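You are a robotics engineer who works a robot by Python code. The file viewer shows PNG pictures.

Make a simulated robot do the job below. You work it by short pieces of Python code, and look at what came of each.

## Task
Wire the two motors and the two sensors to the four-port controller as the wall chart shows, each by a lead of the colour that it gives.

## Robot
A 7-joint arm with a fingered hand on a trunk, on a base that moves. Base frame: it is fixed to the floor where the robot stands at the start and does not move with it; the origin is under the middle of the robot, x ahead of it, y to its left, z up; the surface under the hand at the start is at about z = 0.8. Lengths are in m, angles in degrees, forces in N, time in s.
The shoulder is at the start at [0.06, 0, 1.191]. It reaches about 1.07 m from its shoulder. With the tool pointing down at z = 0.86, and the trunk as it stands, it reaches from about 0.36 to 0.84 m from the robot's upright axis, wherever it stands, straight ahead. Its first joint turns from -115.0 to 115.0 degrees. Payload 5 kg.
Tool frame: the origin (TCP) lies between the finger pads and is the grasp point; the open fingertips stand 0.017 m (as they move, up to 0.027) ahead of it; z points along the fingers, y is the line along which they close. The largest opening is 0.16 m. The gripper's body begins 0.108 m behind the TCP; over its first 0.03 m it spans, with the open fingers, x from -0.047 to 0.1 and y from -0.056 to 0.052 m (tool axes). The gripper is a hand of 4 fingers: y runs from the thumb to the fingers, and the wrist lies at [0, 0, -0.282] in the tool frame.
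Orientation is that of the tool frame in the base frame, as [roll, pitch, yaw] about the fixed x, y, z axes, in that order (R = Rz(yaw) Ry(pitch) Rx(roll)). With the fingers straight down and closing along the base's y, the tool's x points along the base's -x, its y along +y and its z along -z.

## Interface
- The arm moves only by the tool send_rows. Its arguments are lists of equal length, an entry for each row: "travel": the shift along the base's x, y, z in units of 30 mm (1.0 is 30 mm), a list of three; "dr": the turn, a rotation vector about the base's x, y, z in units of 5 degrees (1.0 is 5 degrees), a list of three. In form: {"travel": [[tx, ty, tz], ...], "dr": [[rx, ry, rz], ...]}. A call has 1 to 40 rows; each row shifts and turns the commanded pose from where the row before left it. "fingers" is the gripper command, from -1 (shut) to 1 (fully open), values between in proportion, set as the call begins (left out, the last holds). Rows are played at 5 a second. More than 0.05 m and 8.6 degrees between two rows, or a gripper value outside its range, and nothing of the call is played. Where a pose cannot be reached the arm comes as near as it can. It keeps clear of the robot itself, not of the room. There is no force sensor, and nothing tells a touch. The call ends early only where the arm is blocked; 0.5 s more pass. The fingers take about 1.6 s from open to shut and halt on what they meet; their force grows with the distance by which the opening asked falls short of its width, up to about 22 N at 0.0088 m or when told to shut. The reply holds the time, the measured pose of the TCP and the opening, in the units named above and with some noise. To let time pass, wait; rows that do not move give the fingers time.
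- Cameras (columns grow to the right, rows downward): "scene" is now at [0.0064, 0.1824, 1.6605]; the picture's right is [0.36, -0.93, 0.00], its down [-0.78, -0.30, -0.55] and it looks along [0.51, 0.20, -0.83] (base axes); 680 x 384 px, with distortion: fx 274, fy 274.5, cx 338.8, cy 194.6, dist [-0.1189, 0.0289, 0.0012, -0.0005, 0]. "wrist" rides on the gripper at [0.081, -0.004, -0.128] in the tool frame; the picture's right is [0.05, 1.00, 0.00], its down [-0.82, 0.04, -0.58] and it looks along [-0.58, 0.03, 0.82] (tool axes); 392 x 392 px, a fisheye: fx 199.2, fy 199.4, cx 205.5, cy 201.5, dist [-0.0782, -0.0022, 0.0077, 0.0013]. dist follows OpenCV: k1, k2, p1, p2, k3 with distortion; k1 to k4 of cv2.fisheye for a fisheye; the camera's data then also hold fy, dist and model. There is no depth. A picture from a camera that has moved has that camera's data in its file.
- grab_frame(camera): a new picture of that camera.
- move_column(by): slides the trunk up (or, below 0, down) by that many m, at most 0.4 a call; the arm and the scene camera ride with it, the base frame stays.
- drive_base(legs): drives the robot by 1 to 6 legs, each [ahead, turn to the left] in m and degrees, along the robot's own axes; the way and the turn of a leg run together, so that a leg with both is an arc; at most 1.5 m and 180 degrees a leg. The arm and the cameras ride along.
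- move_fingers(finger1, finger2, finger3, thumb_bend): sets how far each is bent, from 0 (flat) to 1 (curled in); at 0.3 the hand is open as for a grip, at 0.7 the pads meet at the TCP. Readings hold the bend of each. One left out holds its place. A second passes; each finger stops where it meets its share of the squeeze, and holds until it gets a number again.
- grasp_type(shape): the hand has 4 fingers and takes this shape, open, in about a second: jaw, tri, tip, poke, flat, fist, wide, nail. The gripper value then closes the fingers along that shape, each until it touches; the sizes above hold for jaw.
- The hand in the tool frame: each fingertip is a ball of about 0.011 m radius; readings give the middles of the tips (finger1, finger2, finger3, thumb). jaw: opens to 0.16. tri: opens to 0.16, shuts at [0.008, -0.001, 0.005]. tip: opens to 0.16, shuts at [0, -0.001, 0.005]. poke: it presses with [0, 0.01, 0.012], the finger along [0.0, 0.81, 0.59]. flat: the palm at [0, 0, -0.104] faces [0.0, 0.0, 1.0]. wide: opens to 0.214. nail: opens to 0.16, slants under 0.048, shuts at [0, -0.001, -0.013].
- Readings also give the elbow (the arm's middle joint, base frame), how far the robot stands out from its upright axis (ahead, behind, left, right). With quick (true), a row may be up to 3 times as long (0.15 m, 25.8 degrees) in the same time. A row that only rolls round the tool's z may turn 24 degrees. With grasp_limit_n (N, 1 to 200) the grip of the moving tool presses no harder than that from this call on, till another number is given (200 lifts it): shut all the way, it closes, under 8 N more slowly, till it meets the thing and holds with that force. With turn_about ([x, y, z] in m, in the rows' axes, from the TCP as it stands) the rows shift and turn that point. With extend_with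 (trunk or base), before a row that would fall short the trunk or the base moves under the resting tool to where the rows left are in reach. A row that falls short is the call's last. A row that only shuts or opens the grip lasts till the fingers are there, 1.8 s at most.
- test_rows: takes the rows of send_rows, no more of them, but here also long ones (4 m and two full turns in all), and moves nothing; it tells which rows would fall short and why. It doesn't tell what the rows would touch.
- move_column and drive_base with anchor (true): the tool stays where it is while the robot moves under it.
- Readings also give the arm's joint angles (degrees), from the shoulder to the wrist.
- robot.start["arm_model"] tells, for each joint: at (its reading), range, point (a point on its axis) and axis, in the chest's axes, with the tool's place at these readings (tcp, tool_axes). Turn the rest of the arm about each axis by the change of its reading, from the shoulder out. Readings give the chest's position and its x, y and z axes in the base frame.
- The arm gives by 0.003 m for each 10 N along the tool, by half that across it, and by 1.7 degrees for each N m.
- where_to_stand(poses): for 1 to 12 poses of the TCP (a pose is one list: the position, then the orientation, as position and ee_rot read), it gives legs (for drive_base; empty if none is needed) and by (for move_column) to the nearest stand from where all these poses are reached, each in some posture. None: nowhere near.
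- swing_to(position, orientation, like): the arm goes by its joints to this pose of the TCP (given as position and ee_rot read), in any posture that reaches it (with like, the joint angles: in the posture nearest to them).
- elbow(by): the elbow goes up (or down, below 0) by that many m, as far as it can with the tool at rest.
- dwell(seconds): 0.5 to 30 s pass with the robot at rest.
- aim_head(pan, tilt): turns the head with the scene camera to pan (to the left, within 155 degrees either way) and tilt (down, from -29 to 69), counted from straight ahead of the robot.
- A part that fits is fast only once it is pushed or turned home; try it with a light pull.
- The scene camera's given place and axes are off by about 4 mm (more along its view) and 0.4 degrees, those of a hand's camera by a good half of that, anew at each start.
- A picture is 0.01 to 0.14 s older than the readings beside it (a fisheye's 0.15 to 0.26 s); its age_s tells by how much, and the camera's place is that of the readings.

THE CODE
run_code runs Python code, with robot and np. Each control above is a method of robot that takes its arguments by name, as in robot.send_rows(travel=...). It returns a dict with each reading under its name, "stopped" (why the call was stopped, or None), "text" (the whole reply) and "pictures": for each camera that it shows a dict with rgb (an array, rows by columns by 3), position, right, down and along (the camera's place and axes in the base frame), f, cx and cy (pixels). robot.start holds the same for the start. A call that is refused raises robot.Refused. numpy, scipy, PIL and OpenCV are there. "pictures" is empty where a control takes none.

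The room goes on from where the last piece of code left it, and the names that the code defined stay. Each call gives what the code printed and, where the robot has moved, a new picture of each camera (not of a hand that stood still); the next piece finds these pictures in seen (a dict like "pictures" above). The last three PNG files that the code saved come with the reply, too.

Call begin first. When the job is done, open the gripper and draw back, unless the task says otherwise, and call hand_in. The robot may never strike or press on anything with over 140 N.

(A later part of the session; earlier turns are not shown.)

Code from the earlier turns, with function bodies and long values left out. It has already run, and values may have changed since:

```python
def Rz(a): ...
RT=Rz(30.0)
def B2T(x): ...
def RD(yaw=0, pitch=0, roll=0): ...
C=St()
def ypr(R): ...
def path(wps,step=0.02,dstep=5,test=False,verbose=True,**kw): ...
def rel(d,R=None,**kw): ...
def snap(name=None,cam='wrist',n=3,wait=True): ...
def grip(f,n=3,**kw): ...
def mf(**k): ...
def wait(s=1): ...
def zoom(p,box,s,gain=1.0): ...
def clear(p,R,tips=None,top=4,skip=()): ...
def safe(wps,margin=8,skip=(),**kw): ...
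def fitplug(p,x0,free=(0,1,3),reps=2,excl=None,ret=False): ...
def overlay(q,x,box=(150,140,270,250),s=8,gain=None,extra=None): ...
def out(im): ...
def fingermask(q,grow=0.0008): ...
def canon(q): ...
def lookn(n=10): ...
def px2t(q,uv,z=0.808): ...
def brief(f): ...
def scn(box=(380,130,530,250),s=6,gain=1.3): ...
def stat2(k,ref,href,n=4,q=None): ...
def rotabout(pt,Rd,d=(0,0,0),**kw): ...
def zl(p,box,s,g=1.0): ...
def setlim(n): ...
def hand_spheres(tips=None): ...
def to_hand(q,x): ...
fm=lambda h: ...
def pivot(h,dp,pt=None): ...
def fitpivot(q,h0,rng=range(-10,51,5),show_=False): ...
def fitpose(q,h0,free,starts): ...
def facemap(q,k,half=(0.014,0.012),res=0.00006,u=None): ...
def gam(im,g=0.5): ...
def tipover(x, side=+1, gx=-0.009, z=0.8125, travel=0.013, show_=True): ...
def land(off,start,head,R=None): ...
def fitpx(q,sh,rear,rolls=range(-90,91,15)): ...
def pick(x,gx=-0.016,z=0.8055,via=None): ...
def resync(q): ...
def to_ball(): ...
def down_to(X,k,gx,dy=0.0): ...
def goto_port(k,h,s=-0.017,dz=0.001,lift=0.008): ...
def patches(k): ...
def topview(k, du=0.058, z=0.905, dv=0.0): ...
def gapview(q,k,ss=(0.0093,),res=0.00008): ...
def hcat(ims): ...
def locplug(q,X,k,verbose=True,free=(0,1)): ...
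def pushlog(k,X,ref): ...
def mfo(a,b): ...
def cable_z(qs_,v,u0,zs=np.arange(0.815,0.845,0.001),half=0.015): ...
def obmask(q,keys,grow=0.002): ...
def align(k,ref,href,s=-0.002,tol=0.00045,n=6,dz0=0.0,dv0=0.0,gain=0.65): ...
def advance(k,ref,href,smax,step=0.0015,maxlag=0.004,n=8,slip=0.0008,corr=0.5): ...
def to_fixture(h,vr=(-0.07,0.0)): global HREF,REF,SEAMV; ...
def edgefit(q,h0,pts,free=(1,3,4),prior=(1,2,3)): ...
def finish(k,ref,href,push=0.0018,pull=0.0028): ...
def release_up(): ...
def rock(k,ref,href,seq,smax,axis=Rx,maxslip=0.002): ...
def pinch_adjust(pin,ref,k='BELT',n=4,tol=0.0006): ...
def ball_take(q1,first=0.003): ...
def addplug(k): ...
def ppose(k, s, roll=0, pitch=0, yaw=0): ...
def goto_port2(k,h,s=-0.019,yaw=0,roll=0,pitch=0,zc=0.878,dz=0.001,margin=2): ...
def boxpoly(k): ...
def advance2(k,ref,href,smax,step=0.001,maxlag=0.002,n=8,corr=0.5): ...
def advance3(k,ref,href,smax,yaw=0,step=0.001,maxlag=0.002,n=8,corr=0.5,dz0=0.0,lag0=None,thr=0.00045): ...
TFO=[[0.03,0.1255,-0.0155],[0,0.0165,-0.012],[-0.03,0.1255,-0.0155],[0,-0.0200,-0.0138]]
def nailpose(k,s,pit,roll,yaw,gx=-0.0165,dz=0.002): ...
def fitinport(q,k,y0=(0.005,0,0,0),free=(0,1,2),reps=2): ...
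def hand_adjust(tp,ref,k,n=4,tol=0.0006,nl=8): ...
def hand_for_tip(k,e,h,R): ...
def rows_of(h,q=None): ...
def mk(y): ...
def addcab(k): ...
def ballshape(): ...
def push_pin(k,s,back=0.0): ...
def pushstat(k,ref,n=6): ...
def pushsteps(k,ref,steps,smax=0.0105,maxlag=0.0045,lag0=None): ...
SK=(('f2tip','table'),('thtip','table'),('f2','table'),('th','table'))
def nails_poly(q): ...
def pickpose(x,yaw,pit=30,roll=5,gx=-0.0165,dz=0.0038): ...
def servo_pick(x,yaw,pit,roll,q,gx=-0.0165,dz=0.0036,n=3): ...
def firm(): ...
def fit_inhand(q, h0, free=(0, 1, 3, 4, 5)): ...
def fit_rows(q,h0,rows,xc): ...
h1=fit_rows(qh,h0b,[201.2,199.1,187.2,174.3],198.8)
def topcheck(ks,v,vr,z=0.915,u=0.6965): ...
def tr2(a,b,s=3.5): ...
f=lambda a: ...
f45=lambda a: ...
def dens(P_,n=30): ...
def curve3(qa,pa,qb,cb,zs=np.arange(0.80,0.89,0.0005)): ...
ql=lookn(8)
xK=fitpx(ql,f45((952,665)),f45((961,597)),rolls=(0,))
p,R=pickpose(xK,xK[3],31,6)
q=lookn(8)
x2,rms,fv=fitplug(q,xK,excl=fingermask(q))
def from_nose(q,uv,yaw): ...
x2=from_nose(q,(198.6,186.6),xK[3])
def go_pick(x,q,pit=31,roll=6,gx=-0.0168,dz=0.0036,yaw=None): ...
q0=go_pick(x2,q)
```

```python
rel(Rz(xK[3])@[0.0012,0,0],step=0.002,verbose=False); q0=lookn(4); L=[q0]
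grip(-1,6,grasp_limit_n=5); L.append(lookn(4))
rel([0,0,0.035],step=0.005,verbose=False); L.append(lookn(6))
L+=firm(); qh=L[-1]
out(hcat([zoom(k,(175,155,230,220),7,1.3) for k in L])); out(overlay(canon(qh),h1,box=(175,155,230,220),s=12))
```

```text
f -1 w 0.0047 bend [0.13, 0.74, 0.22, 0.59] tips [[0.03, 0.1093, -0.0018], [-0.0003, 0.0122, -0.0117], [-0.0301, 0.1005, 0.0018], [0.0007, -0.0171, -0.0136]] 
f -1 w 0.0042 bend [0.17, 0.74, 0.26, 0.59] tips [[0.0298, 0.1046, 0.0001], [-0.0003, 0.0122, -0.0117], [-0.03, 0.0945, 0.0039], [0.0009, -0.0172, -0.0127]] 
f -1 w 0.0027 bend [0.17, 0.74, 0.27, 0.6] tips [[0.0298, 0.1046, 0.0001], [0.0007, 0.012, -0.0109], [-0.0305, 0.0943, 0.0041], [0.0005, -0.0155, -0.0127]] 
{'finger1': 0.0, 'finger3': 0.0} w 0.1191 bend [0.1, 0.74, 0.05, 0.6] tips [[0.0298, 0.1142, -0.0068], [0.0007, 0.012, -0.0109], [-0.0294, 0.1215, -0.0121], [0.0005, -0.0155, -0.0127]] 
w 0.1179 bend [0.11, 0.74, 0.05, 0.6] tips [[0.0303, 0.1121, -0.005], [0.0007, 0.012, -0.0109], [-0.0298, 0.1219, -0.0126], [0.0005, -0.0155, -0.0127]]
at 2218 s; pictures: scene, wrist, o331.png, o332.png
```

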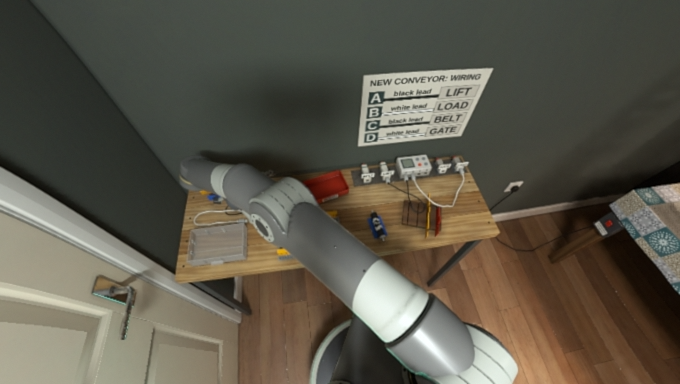

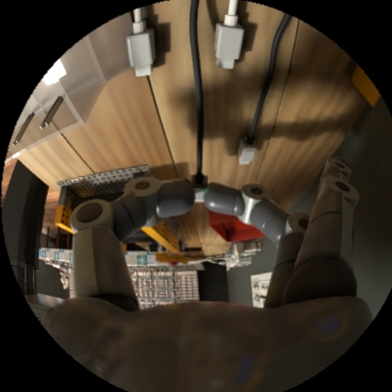

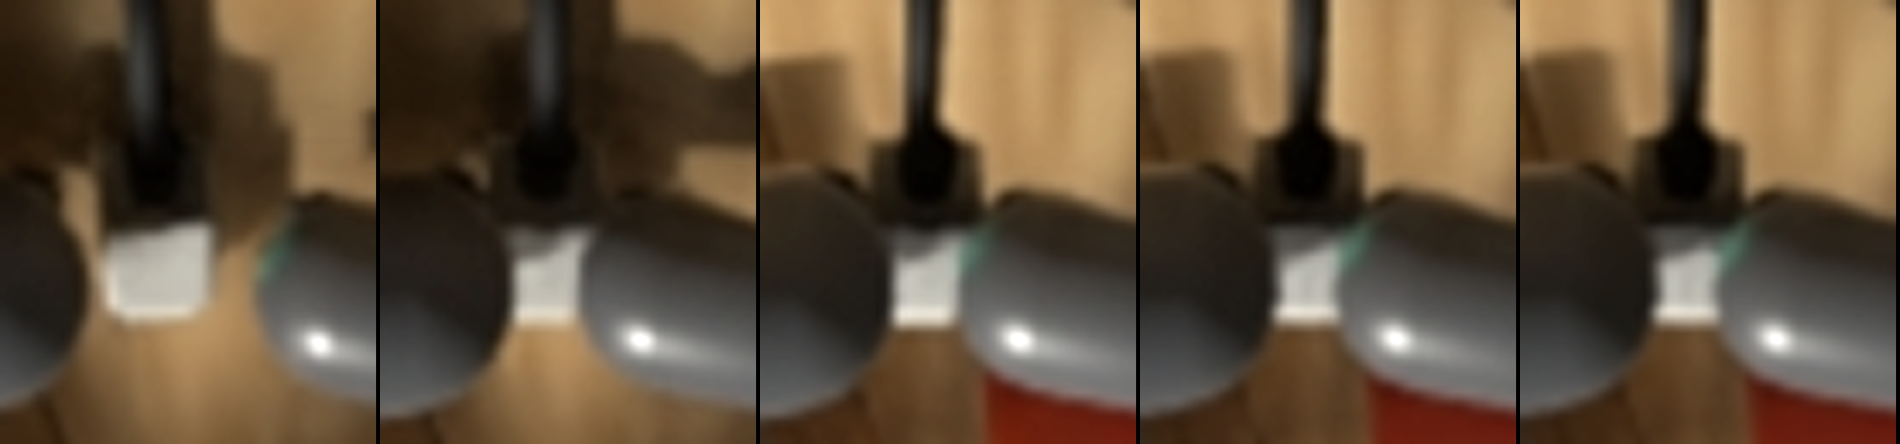

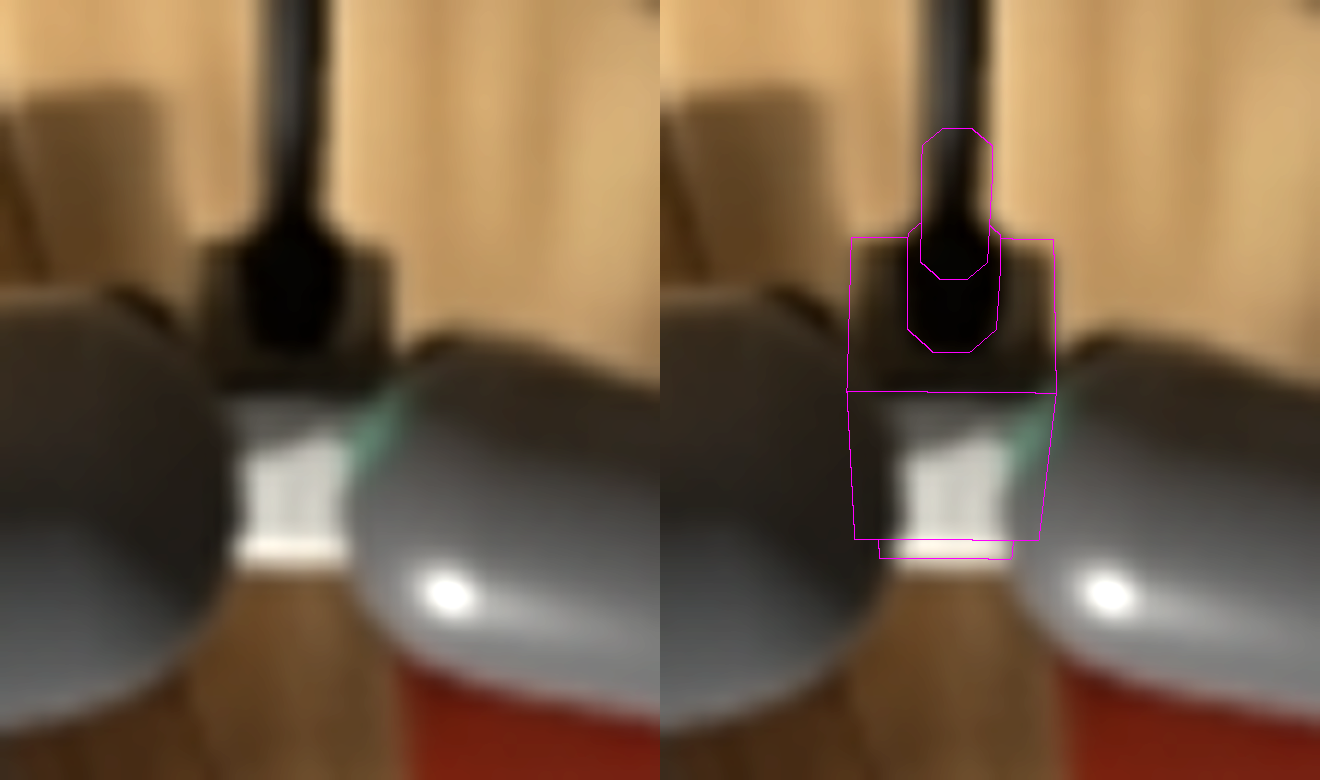

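```python
print([px2t(ql,f45(a),0.8002) for a in((1447,200),(1420,560),(1370,780))])
hK=fit_rows(qh,h1,[201.6,199.3,187.4,174.5],199.2)
resync(qh); p=B2T(C.p)
safe([([0.612,0.29,0.85],RD(-88,31,6),0.005),([0.612,0.24,0.855],RD(-75,31,6),0.005)],margin=4,dstep=3)
q=lookn(4); out(zoom(q,(0,0,392,260),4,1.2)); out(scn((170,150,360,270),7))
```

```text
[array([0.7766, 0.5192, 0.8002]), array([0.7802, 0.3702, 0.8002]), array([0.7812, 0.2787, 0.8002])]
[ 12.2  -1.5 -10.3   0.  -31.   -2. ] [-0.3   0.39 -0.13  0.04  0.  ]
Traceback (most recent call last):
  File "code329", line 4, in <module>
    safe([([0.612,0.29,0.85],RD(-88,31,6),0.005),([0.612,0.24,0.855],RD(-75,31,6),0.005)],margin=4,dstep=3)
    ~~~~^^^^^^^^^^^^^^^^^^^^^^^^^^^^^^^^^^^^^^^^^^^^^^^^^^^^^^^^^^^^^^^^^^^^^^^^^^^^^^^^^^^^^^^^^^^^^^^^^^^
  File "code20", line 52, in safe
    if c[0][0]<margin: raise Exception('too close %s'%c)
                       ^^^^^^^^^^^^^^^^^^^^^^^^^^^^^^^^^
Exception: too close [(-1.5, 'th', 'conv'), (20.9, 'thtip', 'conv'), (29.9, 'f3', 'wall')]
at 2218 s; pictures: none, as the robot has not moved
```

```python
safe([([0.62,0.30,0.857],RD(-88,31,4),0.005),([0.625,0.24,0.866],RD(-78,31,3),0.005)],margin=5,dstep=3)
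q=lookn(4); out(zoom(q,(0,0,392,260),4,1.2)); out(scn((170,150,360,270),7))
```

```text
clear [(11.8, 'th', 'conv'), (15.3, 'f3', 'wall')]
t 2222.3 uvz [0.6252 0.2402 0.8637] ypr [-78.   30.9   3.4] cmd [0.625 0.24  0.866] w 0.1179 J [-59.0, 62.4, 14.6, 72.8, -69.2, 79.0, 31.0] stop None
at 2223 s; pictures: scene, wrist, o333.png, o334.png
```

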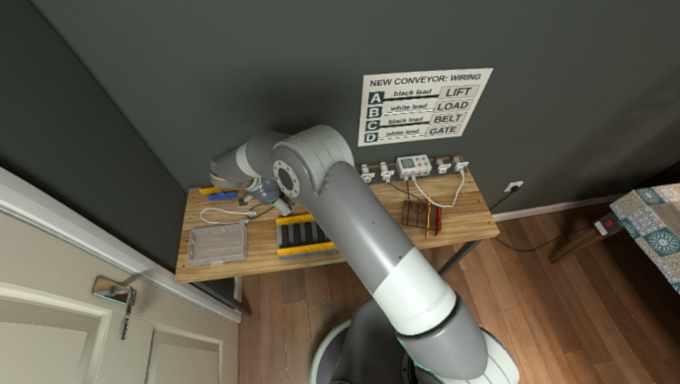

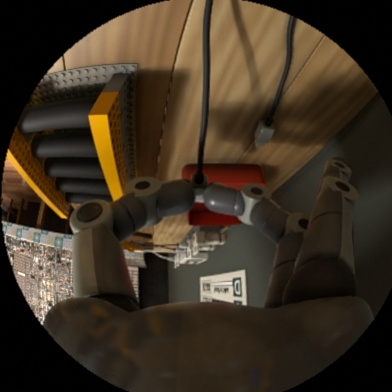

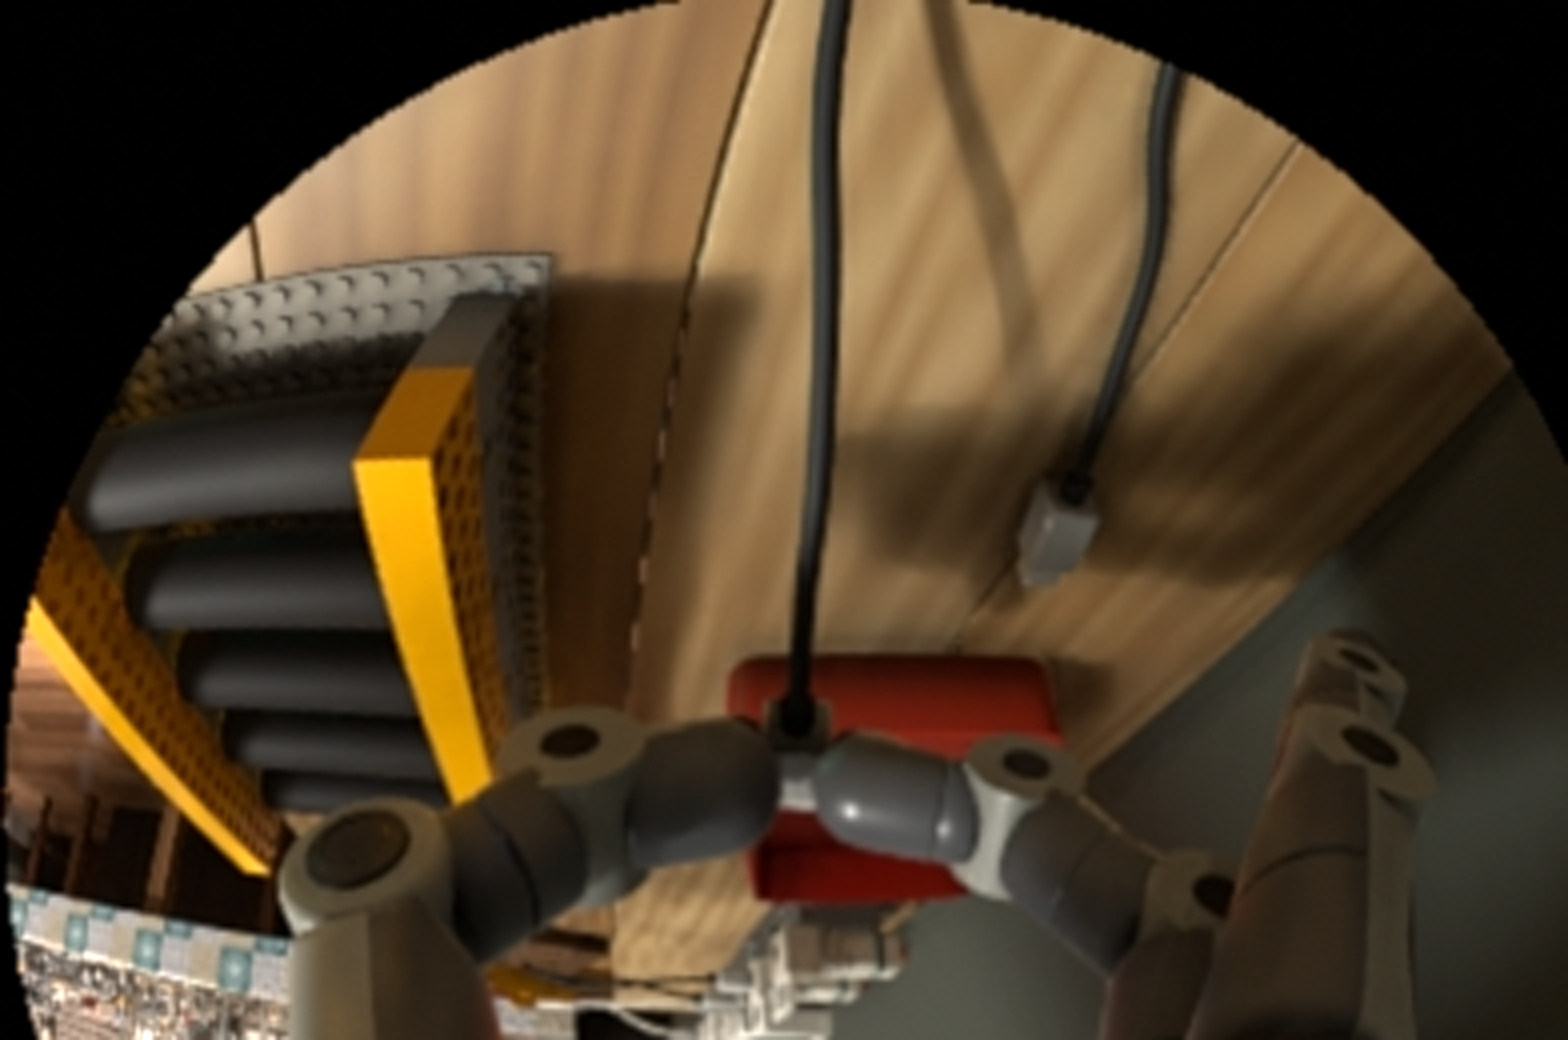

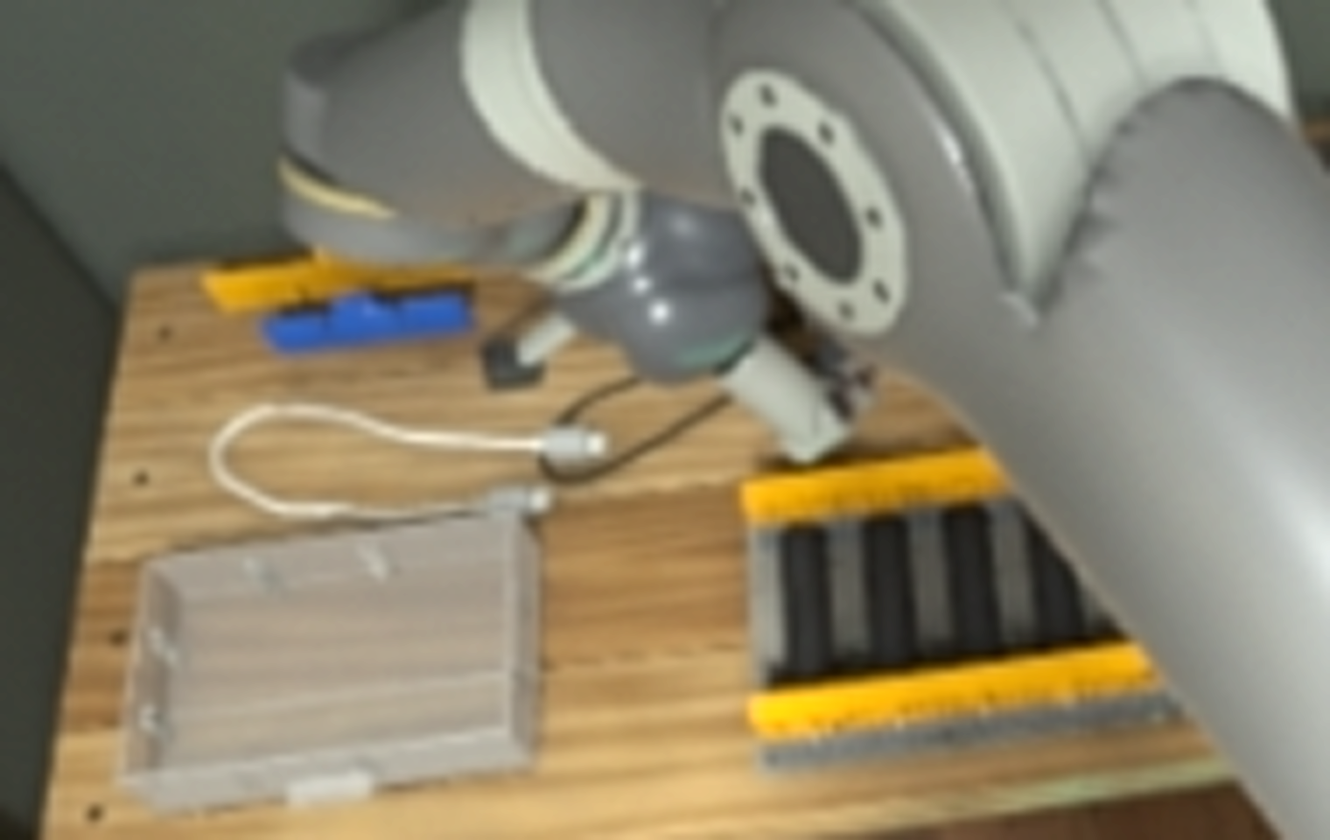

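```python
safe([([0.615,0.185,0.875],RD(-72,31,3),0.004)],margin=5,dstep=3)
q=lookn(4); out(zoom(q,(0,0,392,260),3,1.2)); out(scn((170,150,360,270),7))
```

```text
clear [(17.5, 'f3', 'wall'), (20.1, 'th', 'conv')]
t 2226.2 uvz [0.6165 0.1832 0.8754] ypr [-71.9  31.    3.5] cmd [0.615 0.185 0.875] w 0.1179 J [-53.8, 55.3, 15.5, 87.2, -72.4, 69.3, 34.3] stop None
at 2227 s; pictures: scene, wrist, o335.png, o336.png
```

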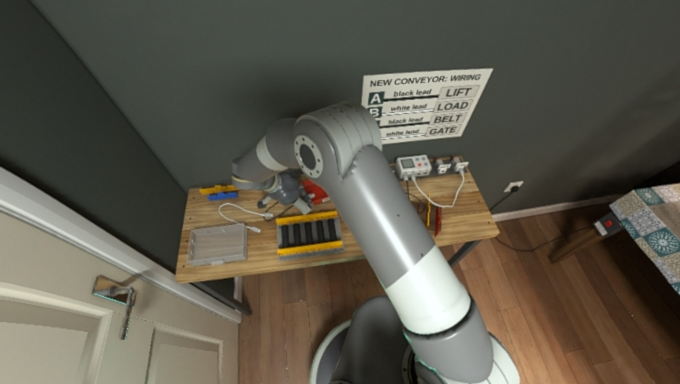

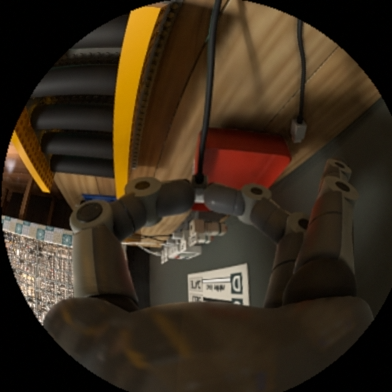

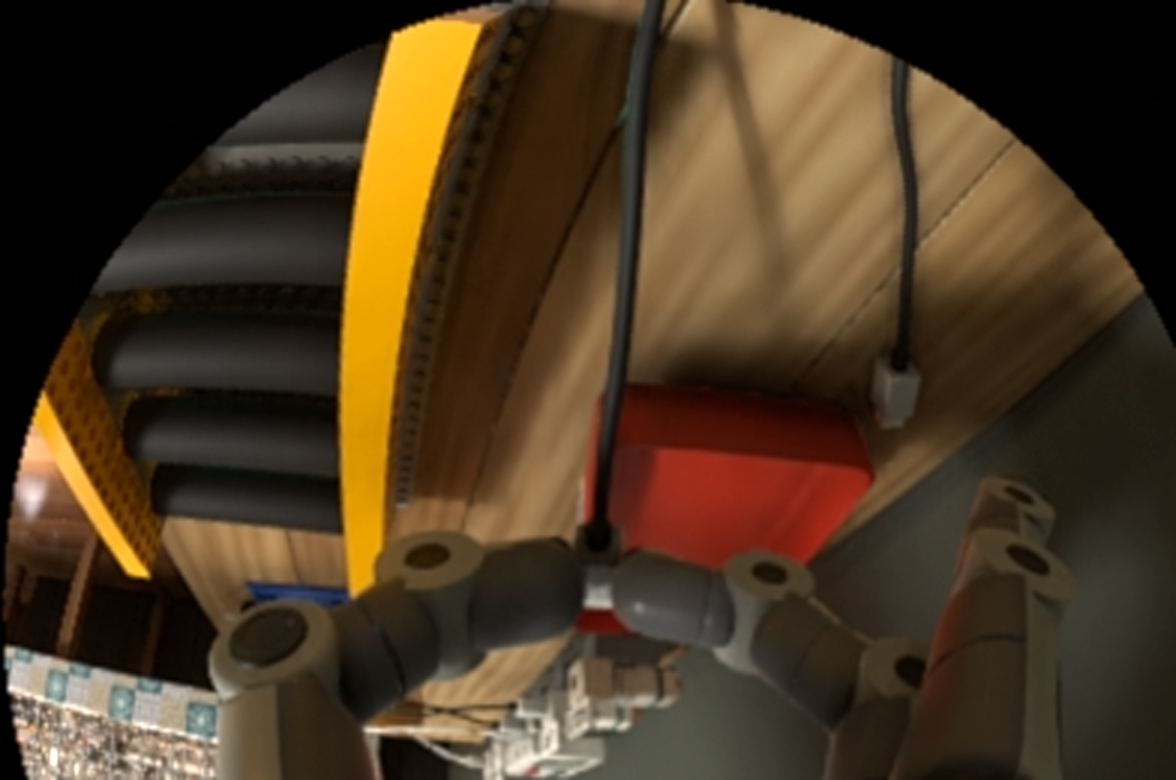

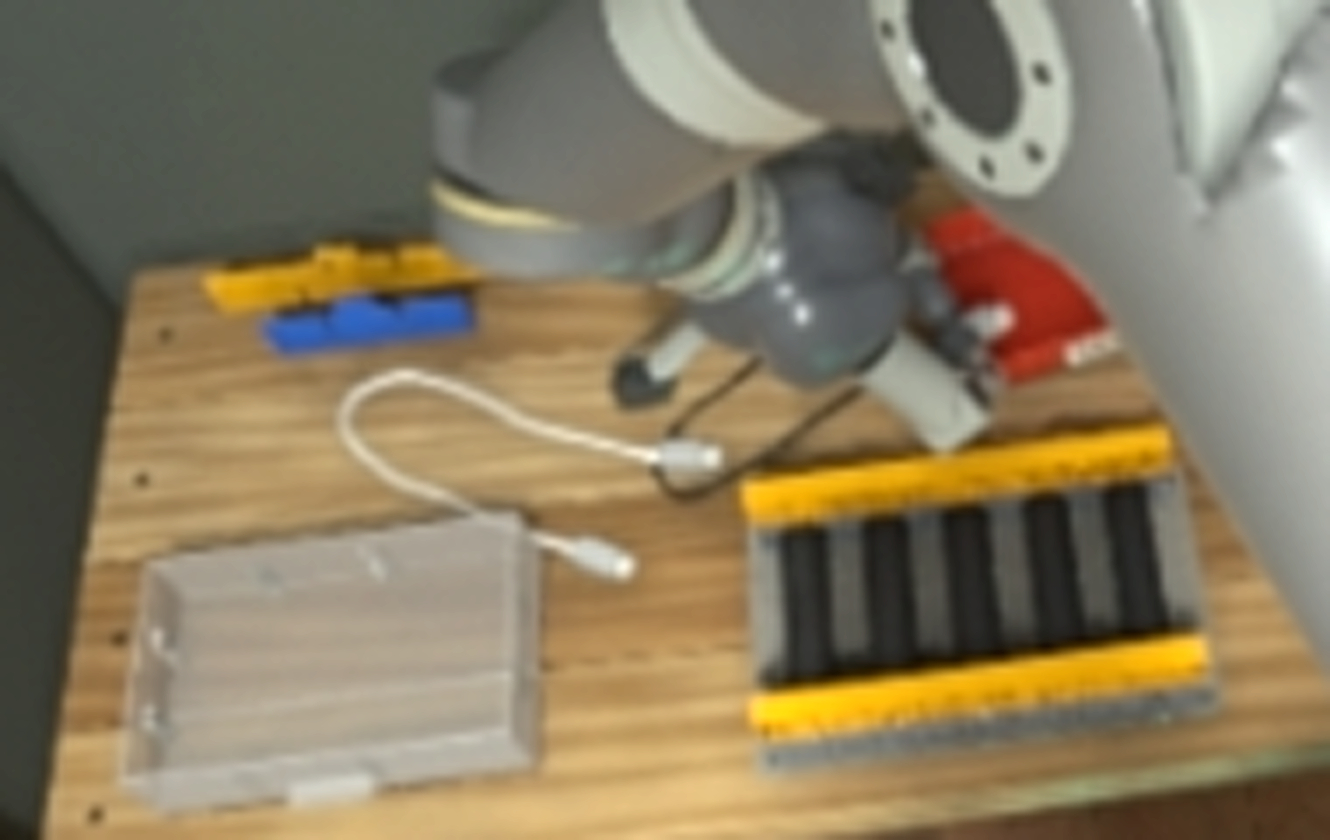

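```python
import inspect
print(B2T(C.p),ypr(C.R) if callable(ypr) else '')
p=snap(cam='scene',wait=False)
from PIL import Image
Image.fromarray(zoom(p,(150,120,400,280),5,1.3) if not isinstance(zoom(p,(150,120,400,280),5,1.3),Image.Image) else np.array(zoom(p,(150,120,400,280),5,1.3))).save('a.png')
```

```text
[0.615 0.185 0.875] [-42.  31.   3.]
at 2227 s; pictures: a.png
```

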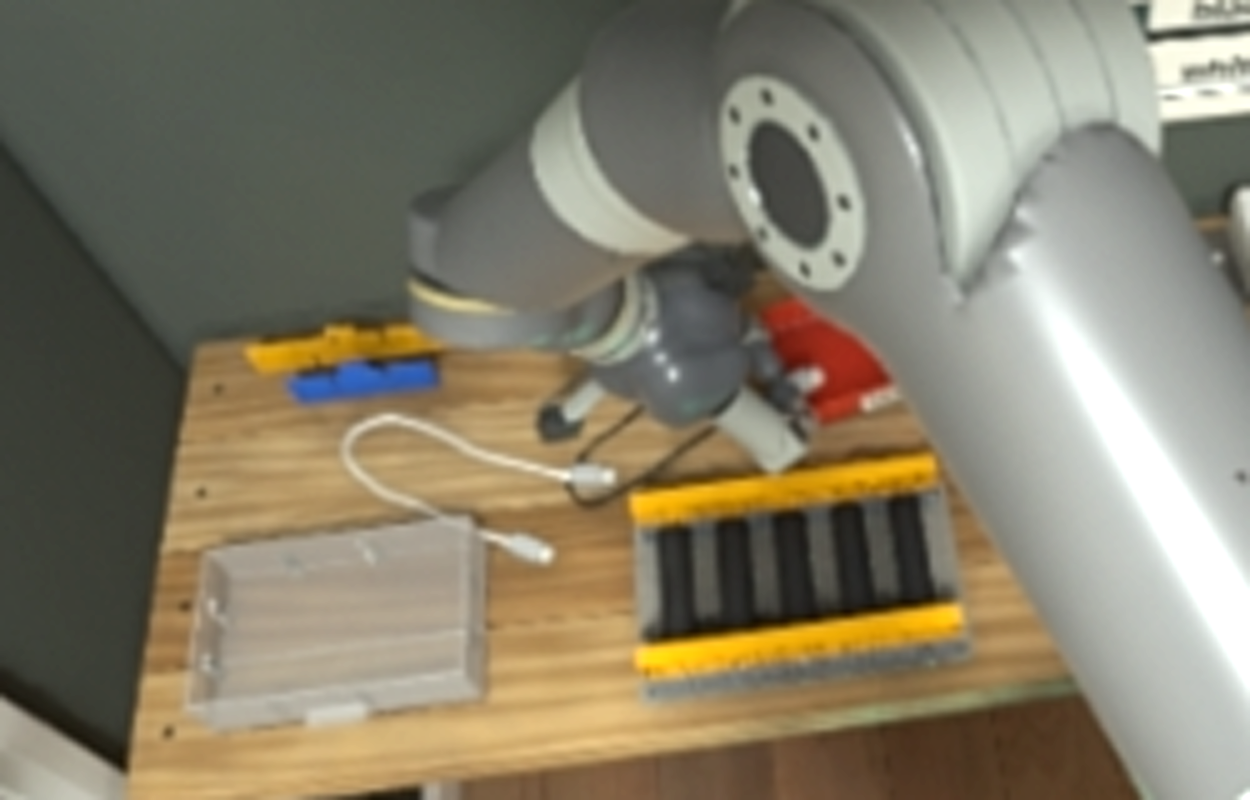

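```python
print(ypr(RT.T@C.R))
L=[]
for i in range(3):
    safe([(B2T(C.p)+[-0.005,0.01,0.035],None,0.008)],margin=4)
    wait(0.5)
    L.append(scn((200,150,360,270),4))
out(hcat(L))
```

```text
[-72.  31.   3.]
clear [(28.3, 'f3', 'wall'), (33.3, 'th', 'conv')]
t 2228.4 uvz [0.6125 0.1968 0.9105] ypr [-71.9  31.    3.5] cmd [0.61  0.195 0.91 ] w 0.1179 J [-54.6, 51.2, 16.1, 87.5, -70.8, 73.0, 30.7] stop None
w 0.1179 bend [0.11, 0.74, 0.05, 0.6] tips [[0.0303, 0.1121, -0.005], [0.0007, 0.012, -0.0109], [-0.0298, 0.1219, -0.0126], [0.0005, -0.0155, -0.0127]]
clear [(33.3, 'f3', 'wall'), (55.5, 'f1', 'wall')]
t 2230.3 uvz [0.6071 0.2047 0.9454] ypr [-71.9  31.    3.4] cmd [0.605 0.205 0.945] w 0.1179 J [-55.3, 47.9, 16.5, 87.9, -69.7, 76.0, 28.1] stop None
w 0.1179 bend [0.11, 0.74, 0.05, 0.6] tips [[0.0303, 0.1121, -0.005], [0.0007, 0.012, -0.0109], [-0.0298, 0.1219, -0.0126], [0.0005, -0.0155, -0.0127]]
clear [(38.3, 'f3', 'wall'), (60.5, 'f1', 'wall')]
t 2232.5 uvz [0.6012 0.2158 0.9793] ypr [-71.8  31.    3.4] cmd [0.6   0.215 0.98 ] w 0.1179 J [-56.2, 45.0, 16.8, 87.2, -68.8, 79.8, 24.8] stop None
w 0.1179 bend [0.11, 0.74, 0.05, 0.6] tips [[0.0303, 0.1121, -0.005], [0.0007, 0.012, -0.0109], [-0.0298, 0.1219, -0.0126], [0.0005, -0.0155, -0.0127]]
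at 2233 s; pictures: scene, wrist, o337.png
```

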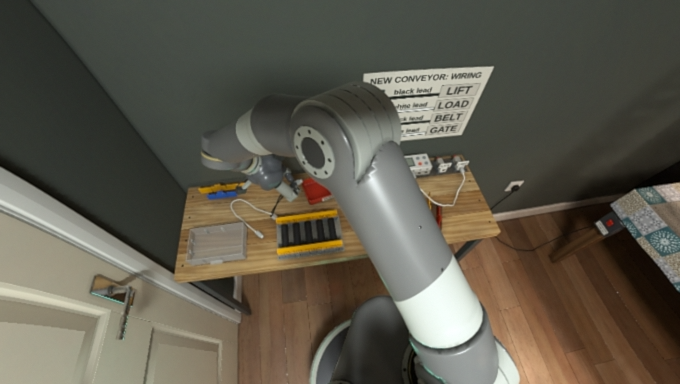

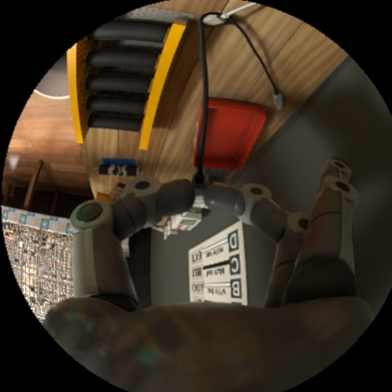

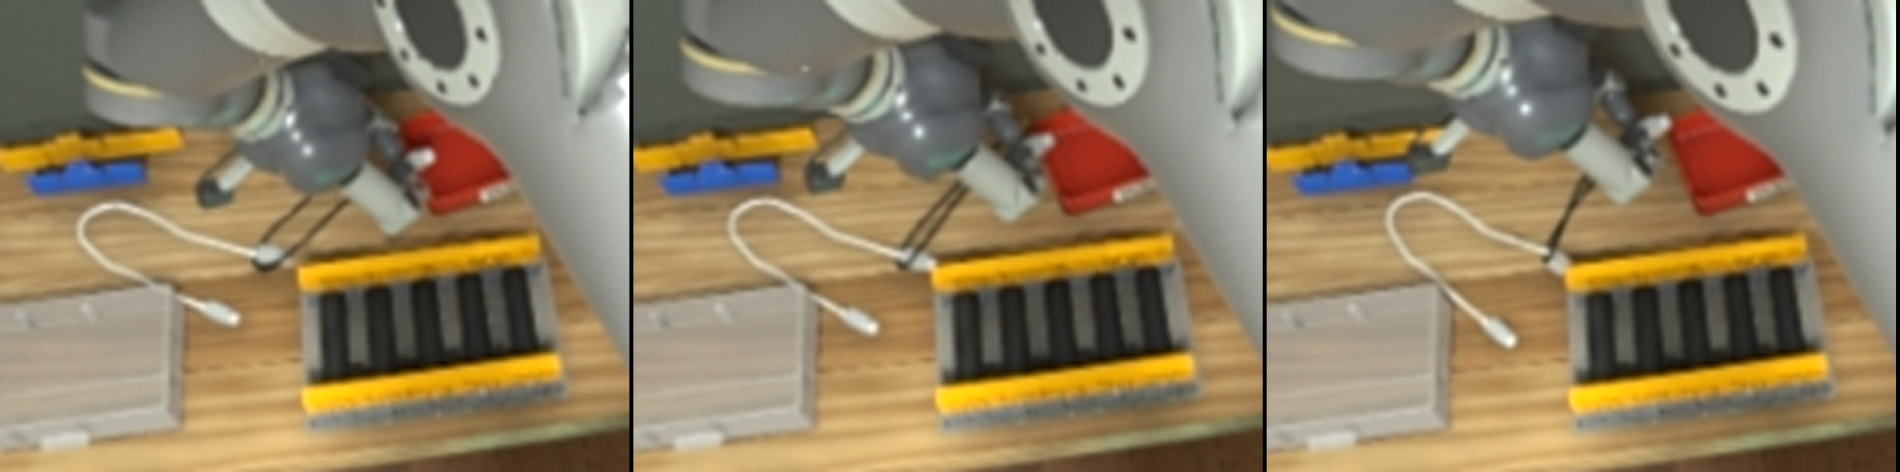

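```python
q=lookn(10)
a=zoom(q,(170,0,300,120),7,1.3)
p=snap(cam='scene',wait=False,n=6)
b=zoom(p,(240,190,310,250),14,1.3)
out(hcat([a,b]))
```

```text
at 2234 s; pictures: scene, wrist, o338.png
```

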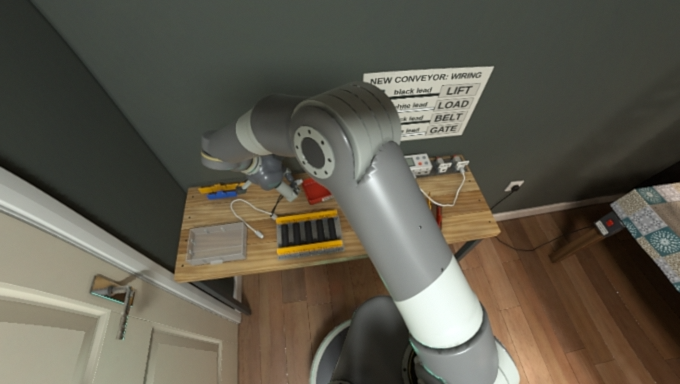

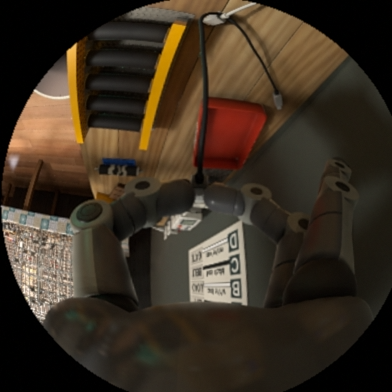

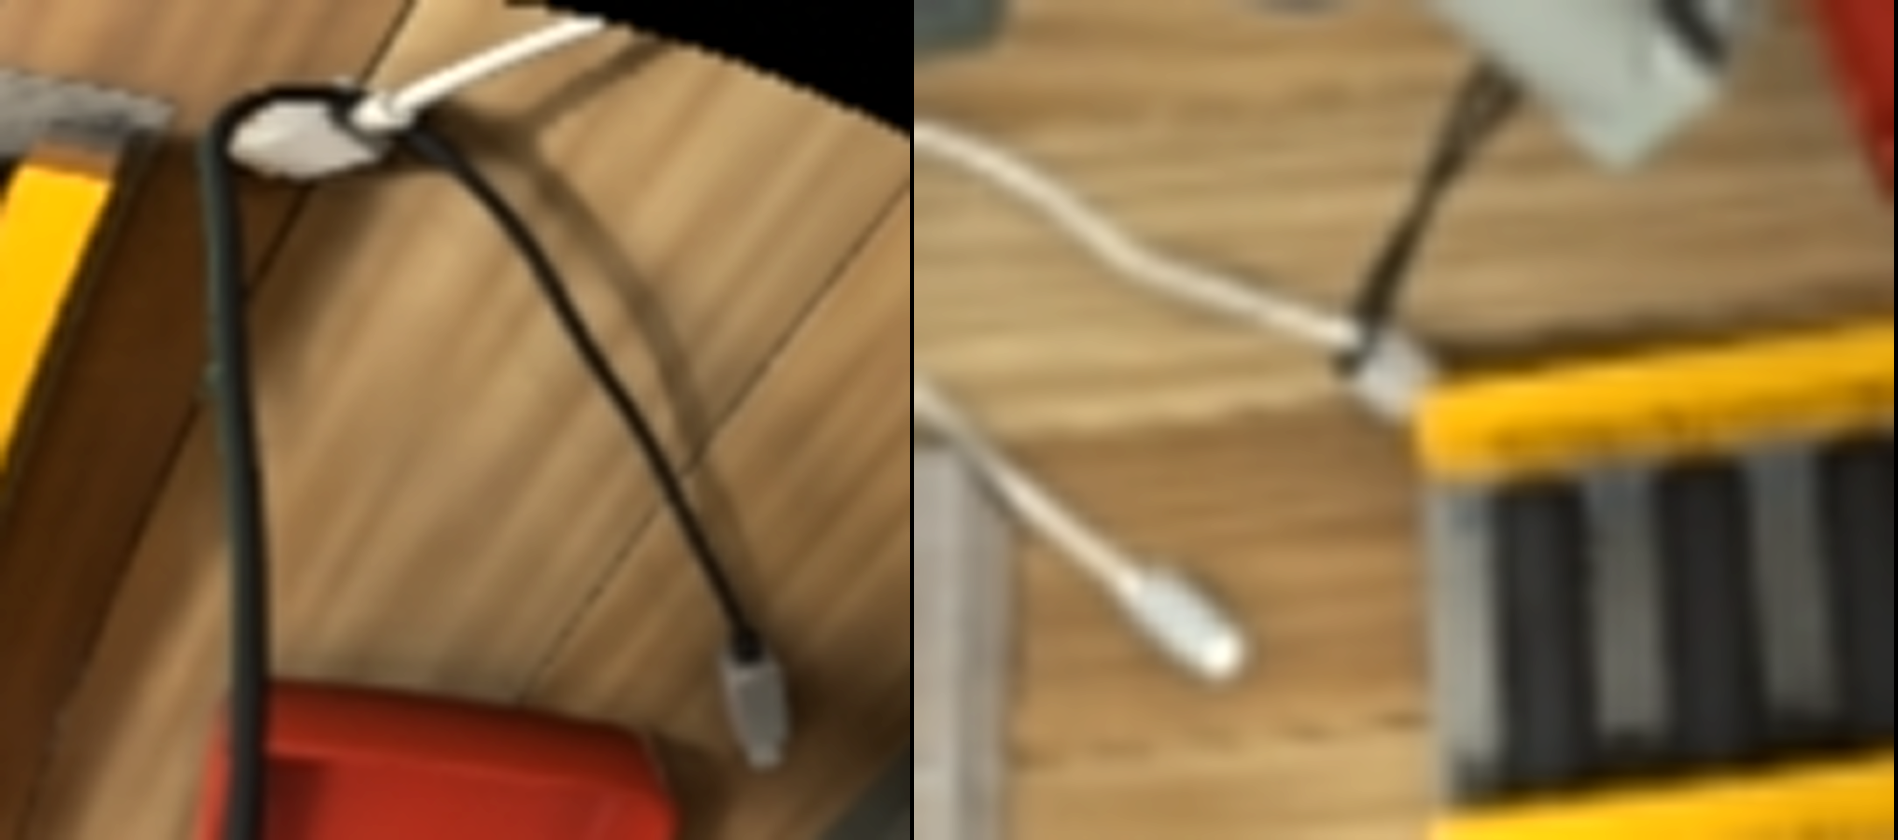

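```python
L=[];W=[]
for i in range(3):
    safe([(B2T(C.p)+[0.0,0.015,0.03],None,0.006)],margin=4)
    wait(0.5)
    L.append(scn((200,150,360,270),4)); W.append(zoom(snap(wait=False),(140,0,300,160),4,1.3))
out(np.vstack([hcat(L),hcat(W)]))
```

```text
clear [(41.6, 'f3', 'wall'), (63.8, 'f1', 'wall')]
t 2235.2 uvz [0.5997 0.2308 1.0099] ypr [-71.9  31.2   3.4] cmd [0.6  0.23 1.01] w 0.1179 J [-57.6, 43.4, 16.7, 84.6, -68.4, 84.0, 21.2] stop None
w 0.1179 bend [0.11, 0.74, 0.05, 0.6] tips [[0.0303, 0.1121, -0.005], [0.0007, 0.012, -0.0109], [-0.0298, 0.1219, -0.0126], [0.0005, -0.0155, -0.0127]]
clear [(41.6, 'f3', 'wall'), (63.8, 'f1', 'wall')]
t 2237.5 uvz [0.6003 0.2445 1.0395] ypr [-71.9  31.2   3.4] cmd [0.6   0.245 1.04 ] w 0.1179 J [-59.1, 42.4, 16.4, 81.4, -68.3, 88.5, 17.4] stop None
w 0.1179 bend [0.11, 0.74, 0.05, 0.6] tips [[0.0303, 0.1121, -0.005], [0.0007, 0.012, -0.0109], [-0.0298, 0.1219, -0.0126], [0.0005, -0.0155, -0.0127]]
clear [(41.6, 'f3', 'wall'), (63.8, 'f1', 'wall')]
t 2240.7 uvz [0.6016 0.2618 1.0701] ypr [-71.9  31.2   3.4] cmd [0.6  0.26 1.07] w 0.1179 J [-61.0, 41.9, 15.8, 77.2, -68.7, 93.6, 13.2] stop None
w 0.1179 bend [0.11, 0.74, 0.05, 0.6] tips [[0.0303, 0.1121, -0.005], [0.0007, 0.012, -0.0109], [-0.0298, 0.1219, -0.0126], [0.0005, -0.0155, -0.0127]]
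at 2243 s; pictures: scene, wrist, o339.png
```

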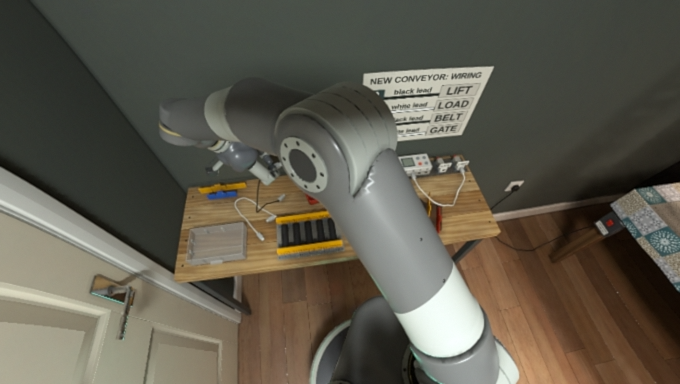

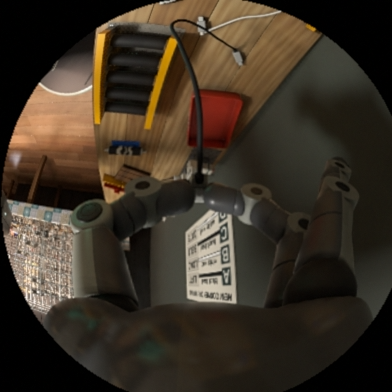

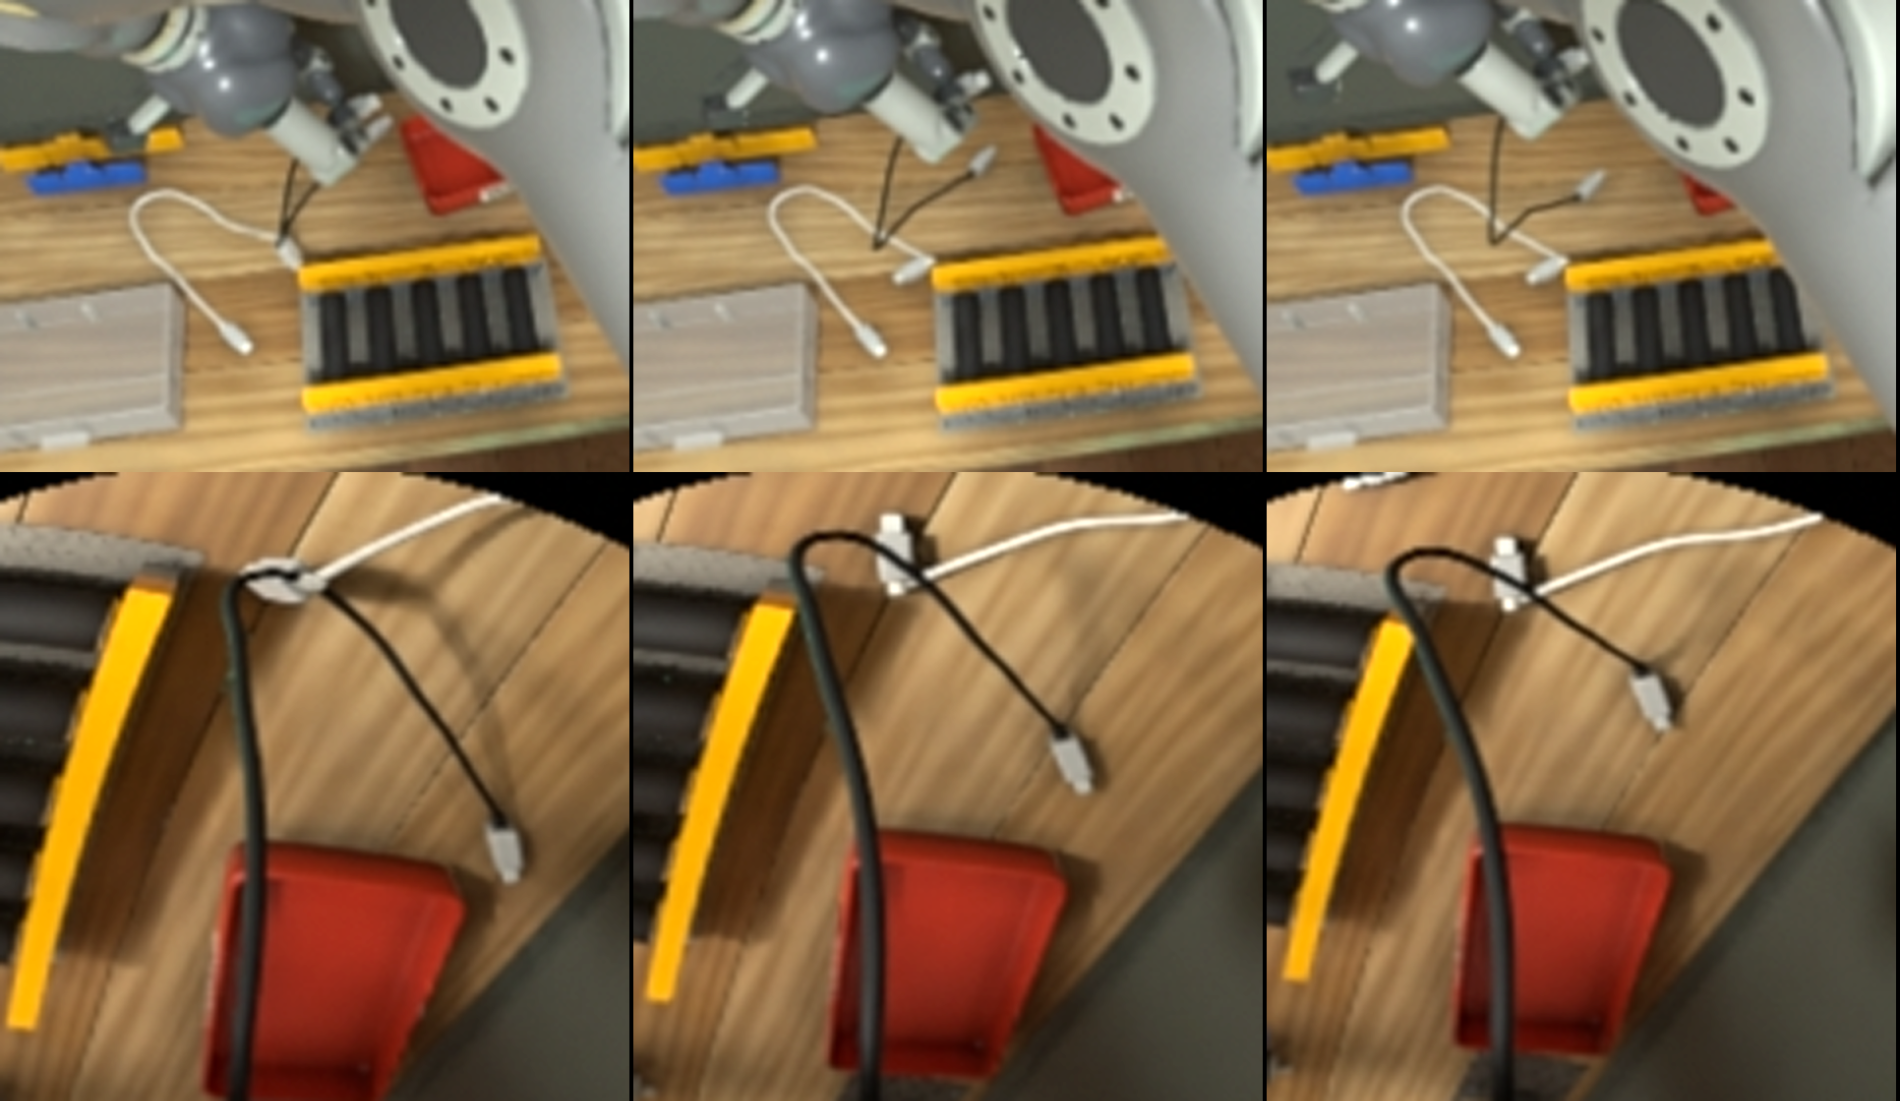

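```python
safe([([0.60,0.25,1.16],None,0.008),([0.58,0.24,1.235],None,0.008)],margin=4)
wait(2)
mf(finger1=0.0,finger3=0.0); wait(1.5)
q=lookn(10)
out(hcat([zoom(q,(100,0,320,260),3,1.3),scn((180,100,400,280),4)]))
```

```text
clear [(41.6, 'f3', 'wall'), (63.8, 'f1', 'wall')]
t 2247.5 uvz [0.5805 0.2412 1.235 ] ypr [-71.9  31.1   3.4] cmd [0.58  0.24  1.235] w 0.1179 J [-61.8, 30.2, 14.0, 71.3, -72.4, 111.7, -5.9] stop None
w 0.1179 bend [0.11, 0.74, 0.05, 0.6] tips [[0.0303, 0.1121, -0.005], [0.0007, 0.012, -0.0109], [-0.0298, 0.1219, -0.0126], [0.0005, -0.0155, -0.0127]]
{'finger1': 0.0, 'finger3': 0.0} w 0.1183 bend [0.1, 0.74, 0.0, 0.6] tips [[0.0305, 0.1129, -0.0051], [0.0007, 0.012, -0.0109], [-0.0305, 0.1262, -0.0164], [0.0005, -0.0155, -0.0127]] 
w 0.1184 bend [0.1, 0.74, 0.0, 0.6] tips [[0.0305, 0.1129, -0.0051], [0.0007, 0.012, -0.0109], [-0.0305, 0.1259, -0.0162], [0.0005, -0.0155, -0.0127]]
at 2253 s; pictures: scene, wrist, o340.png
```

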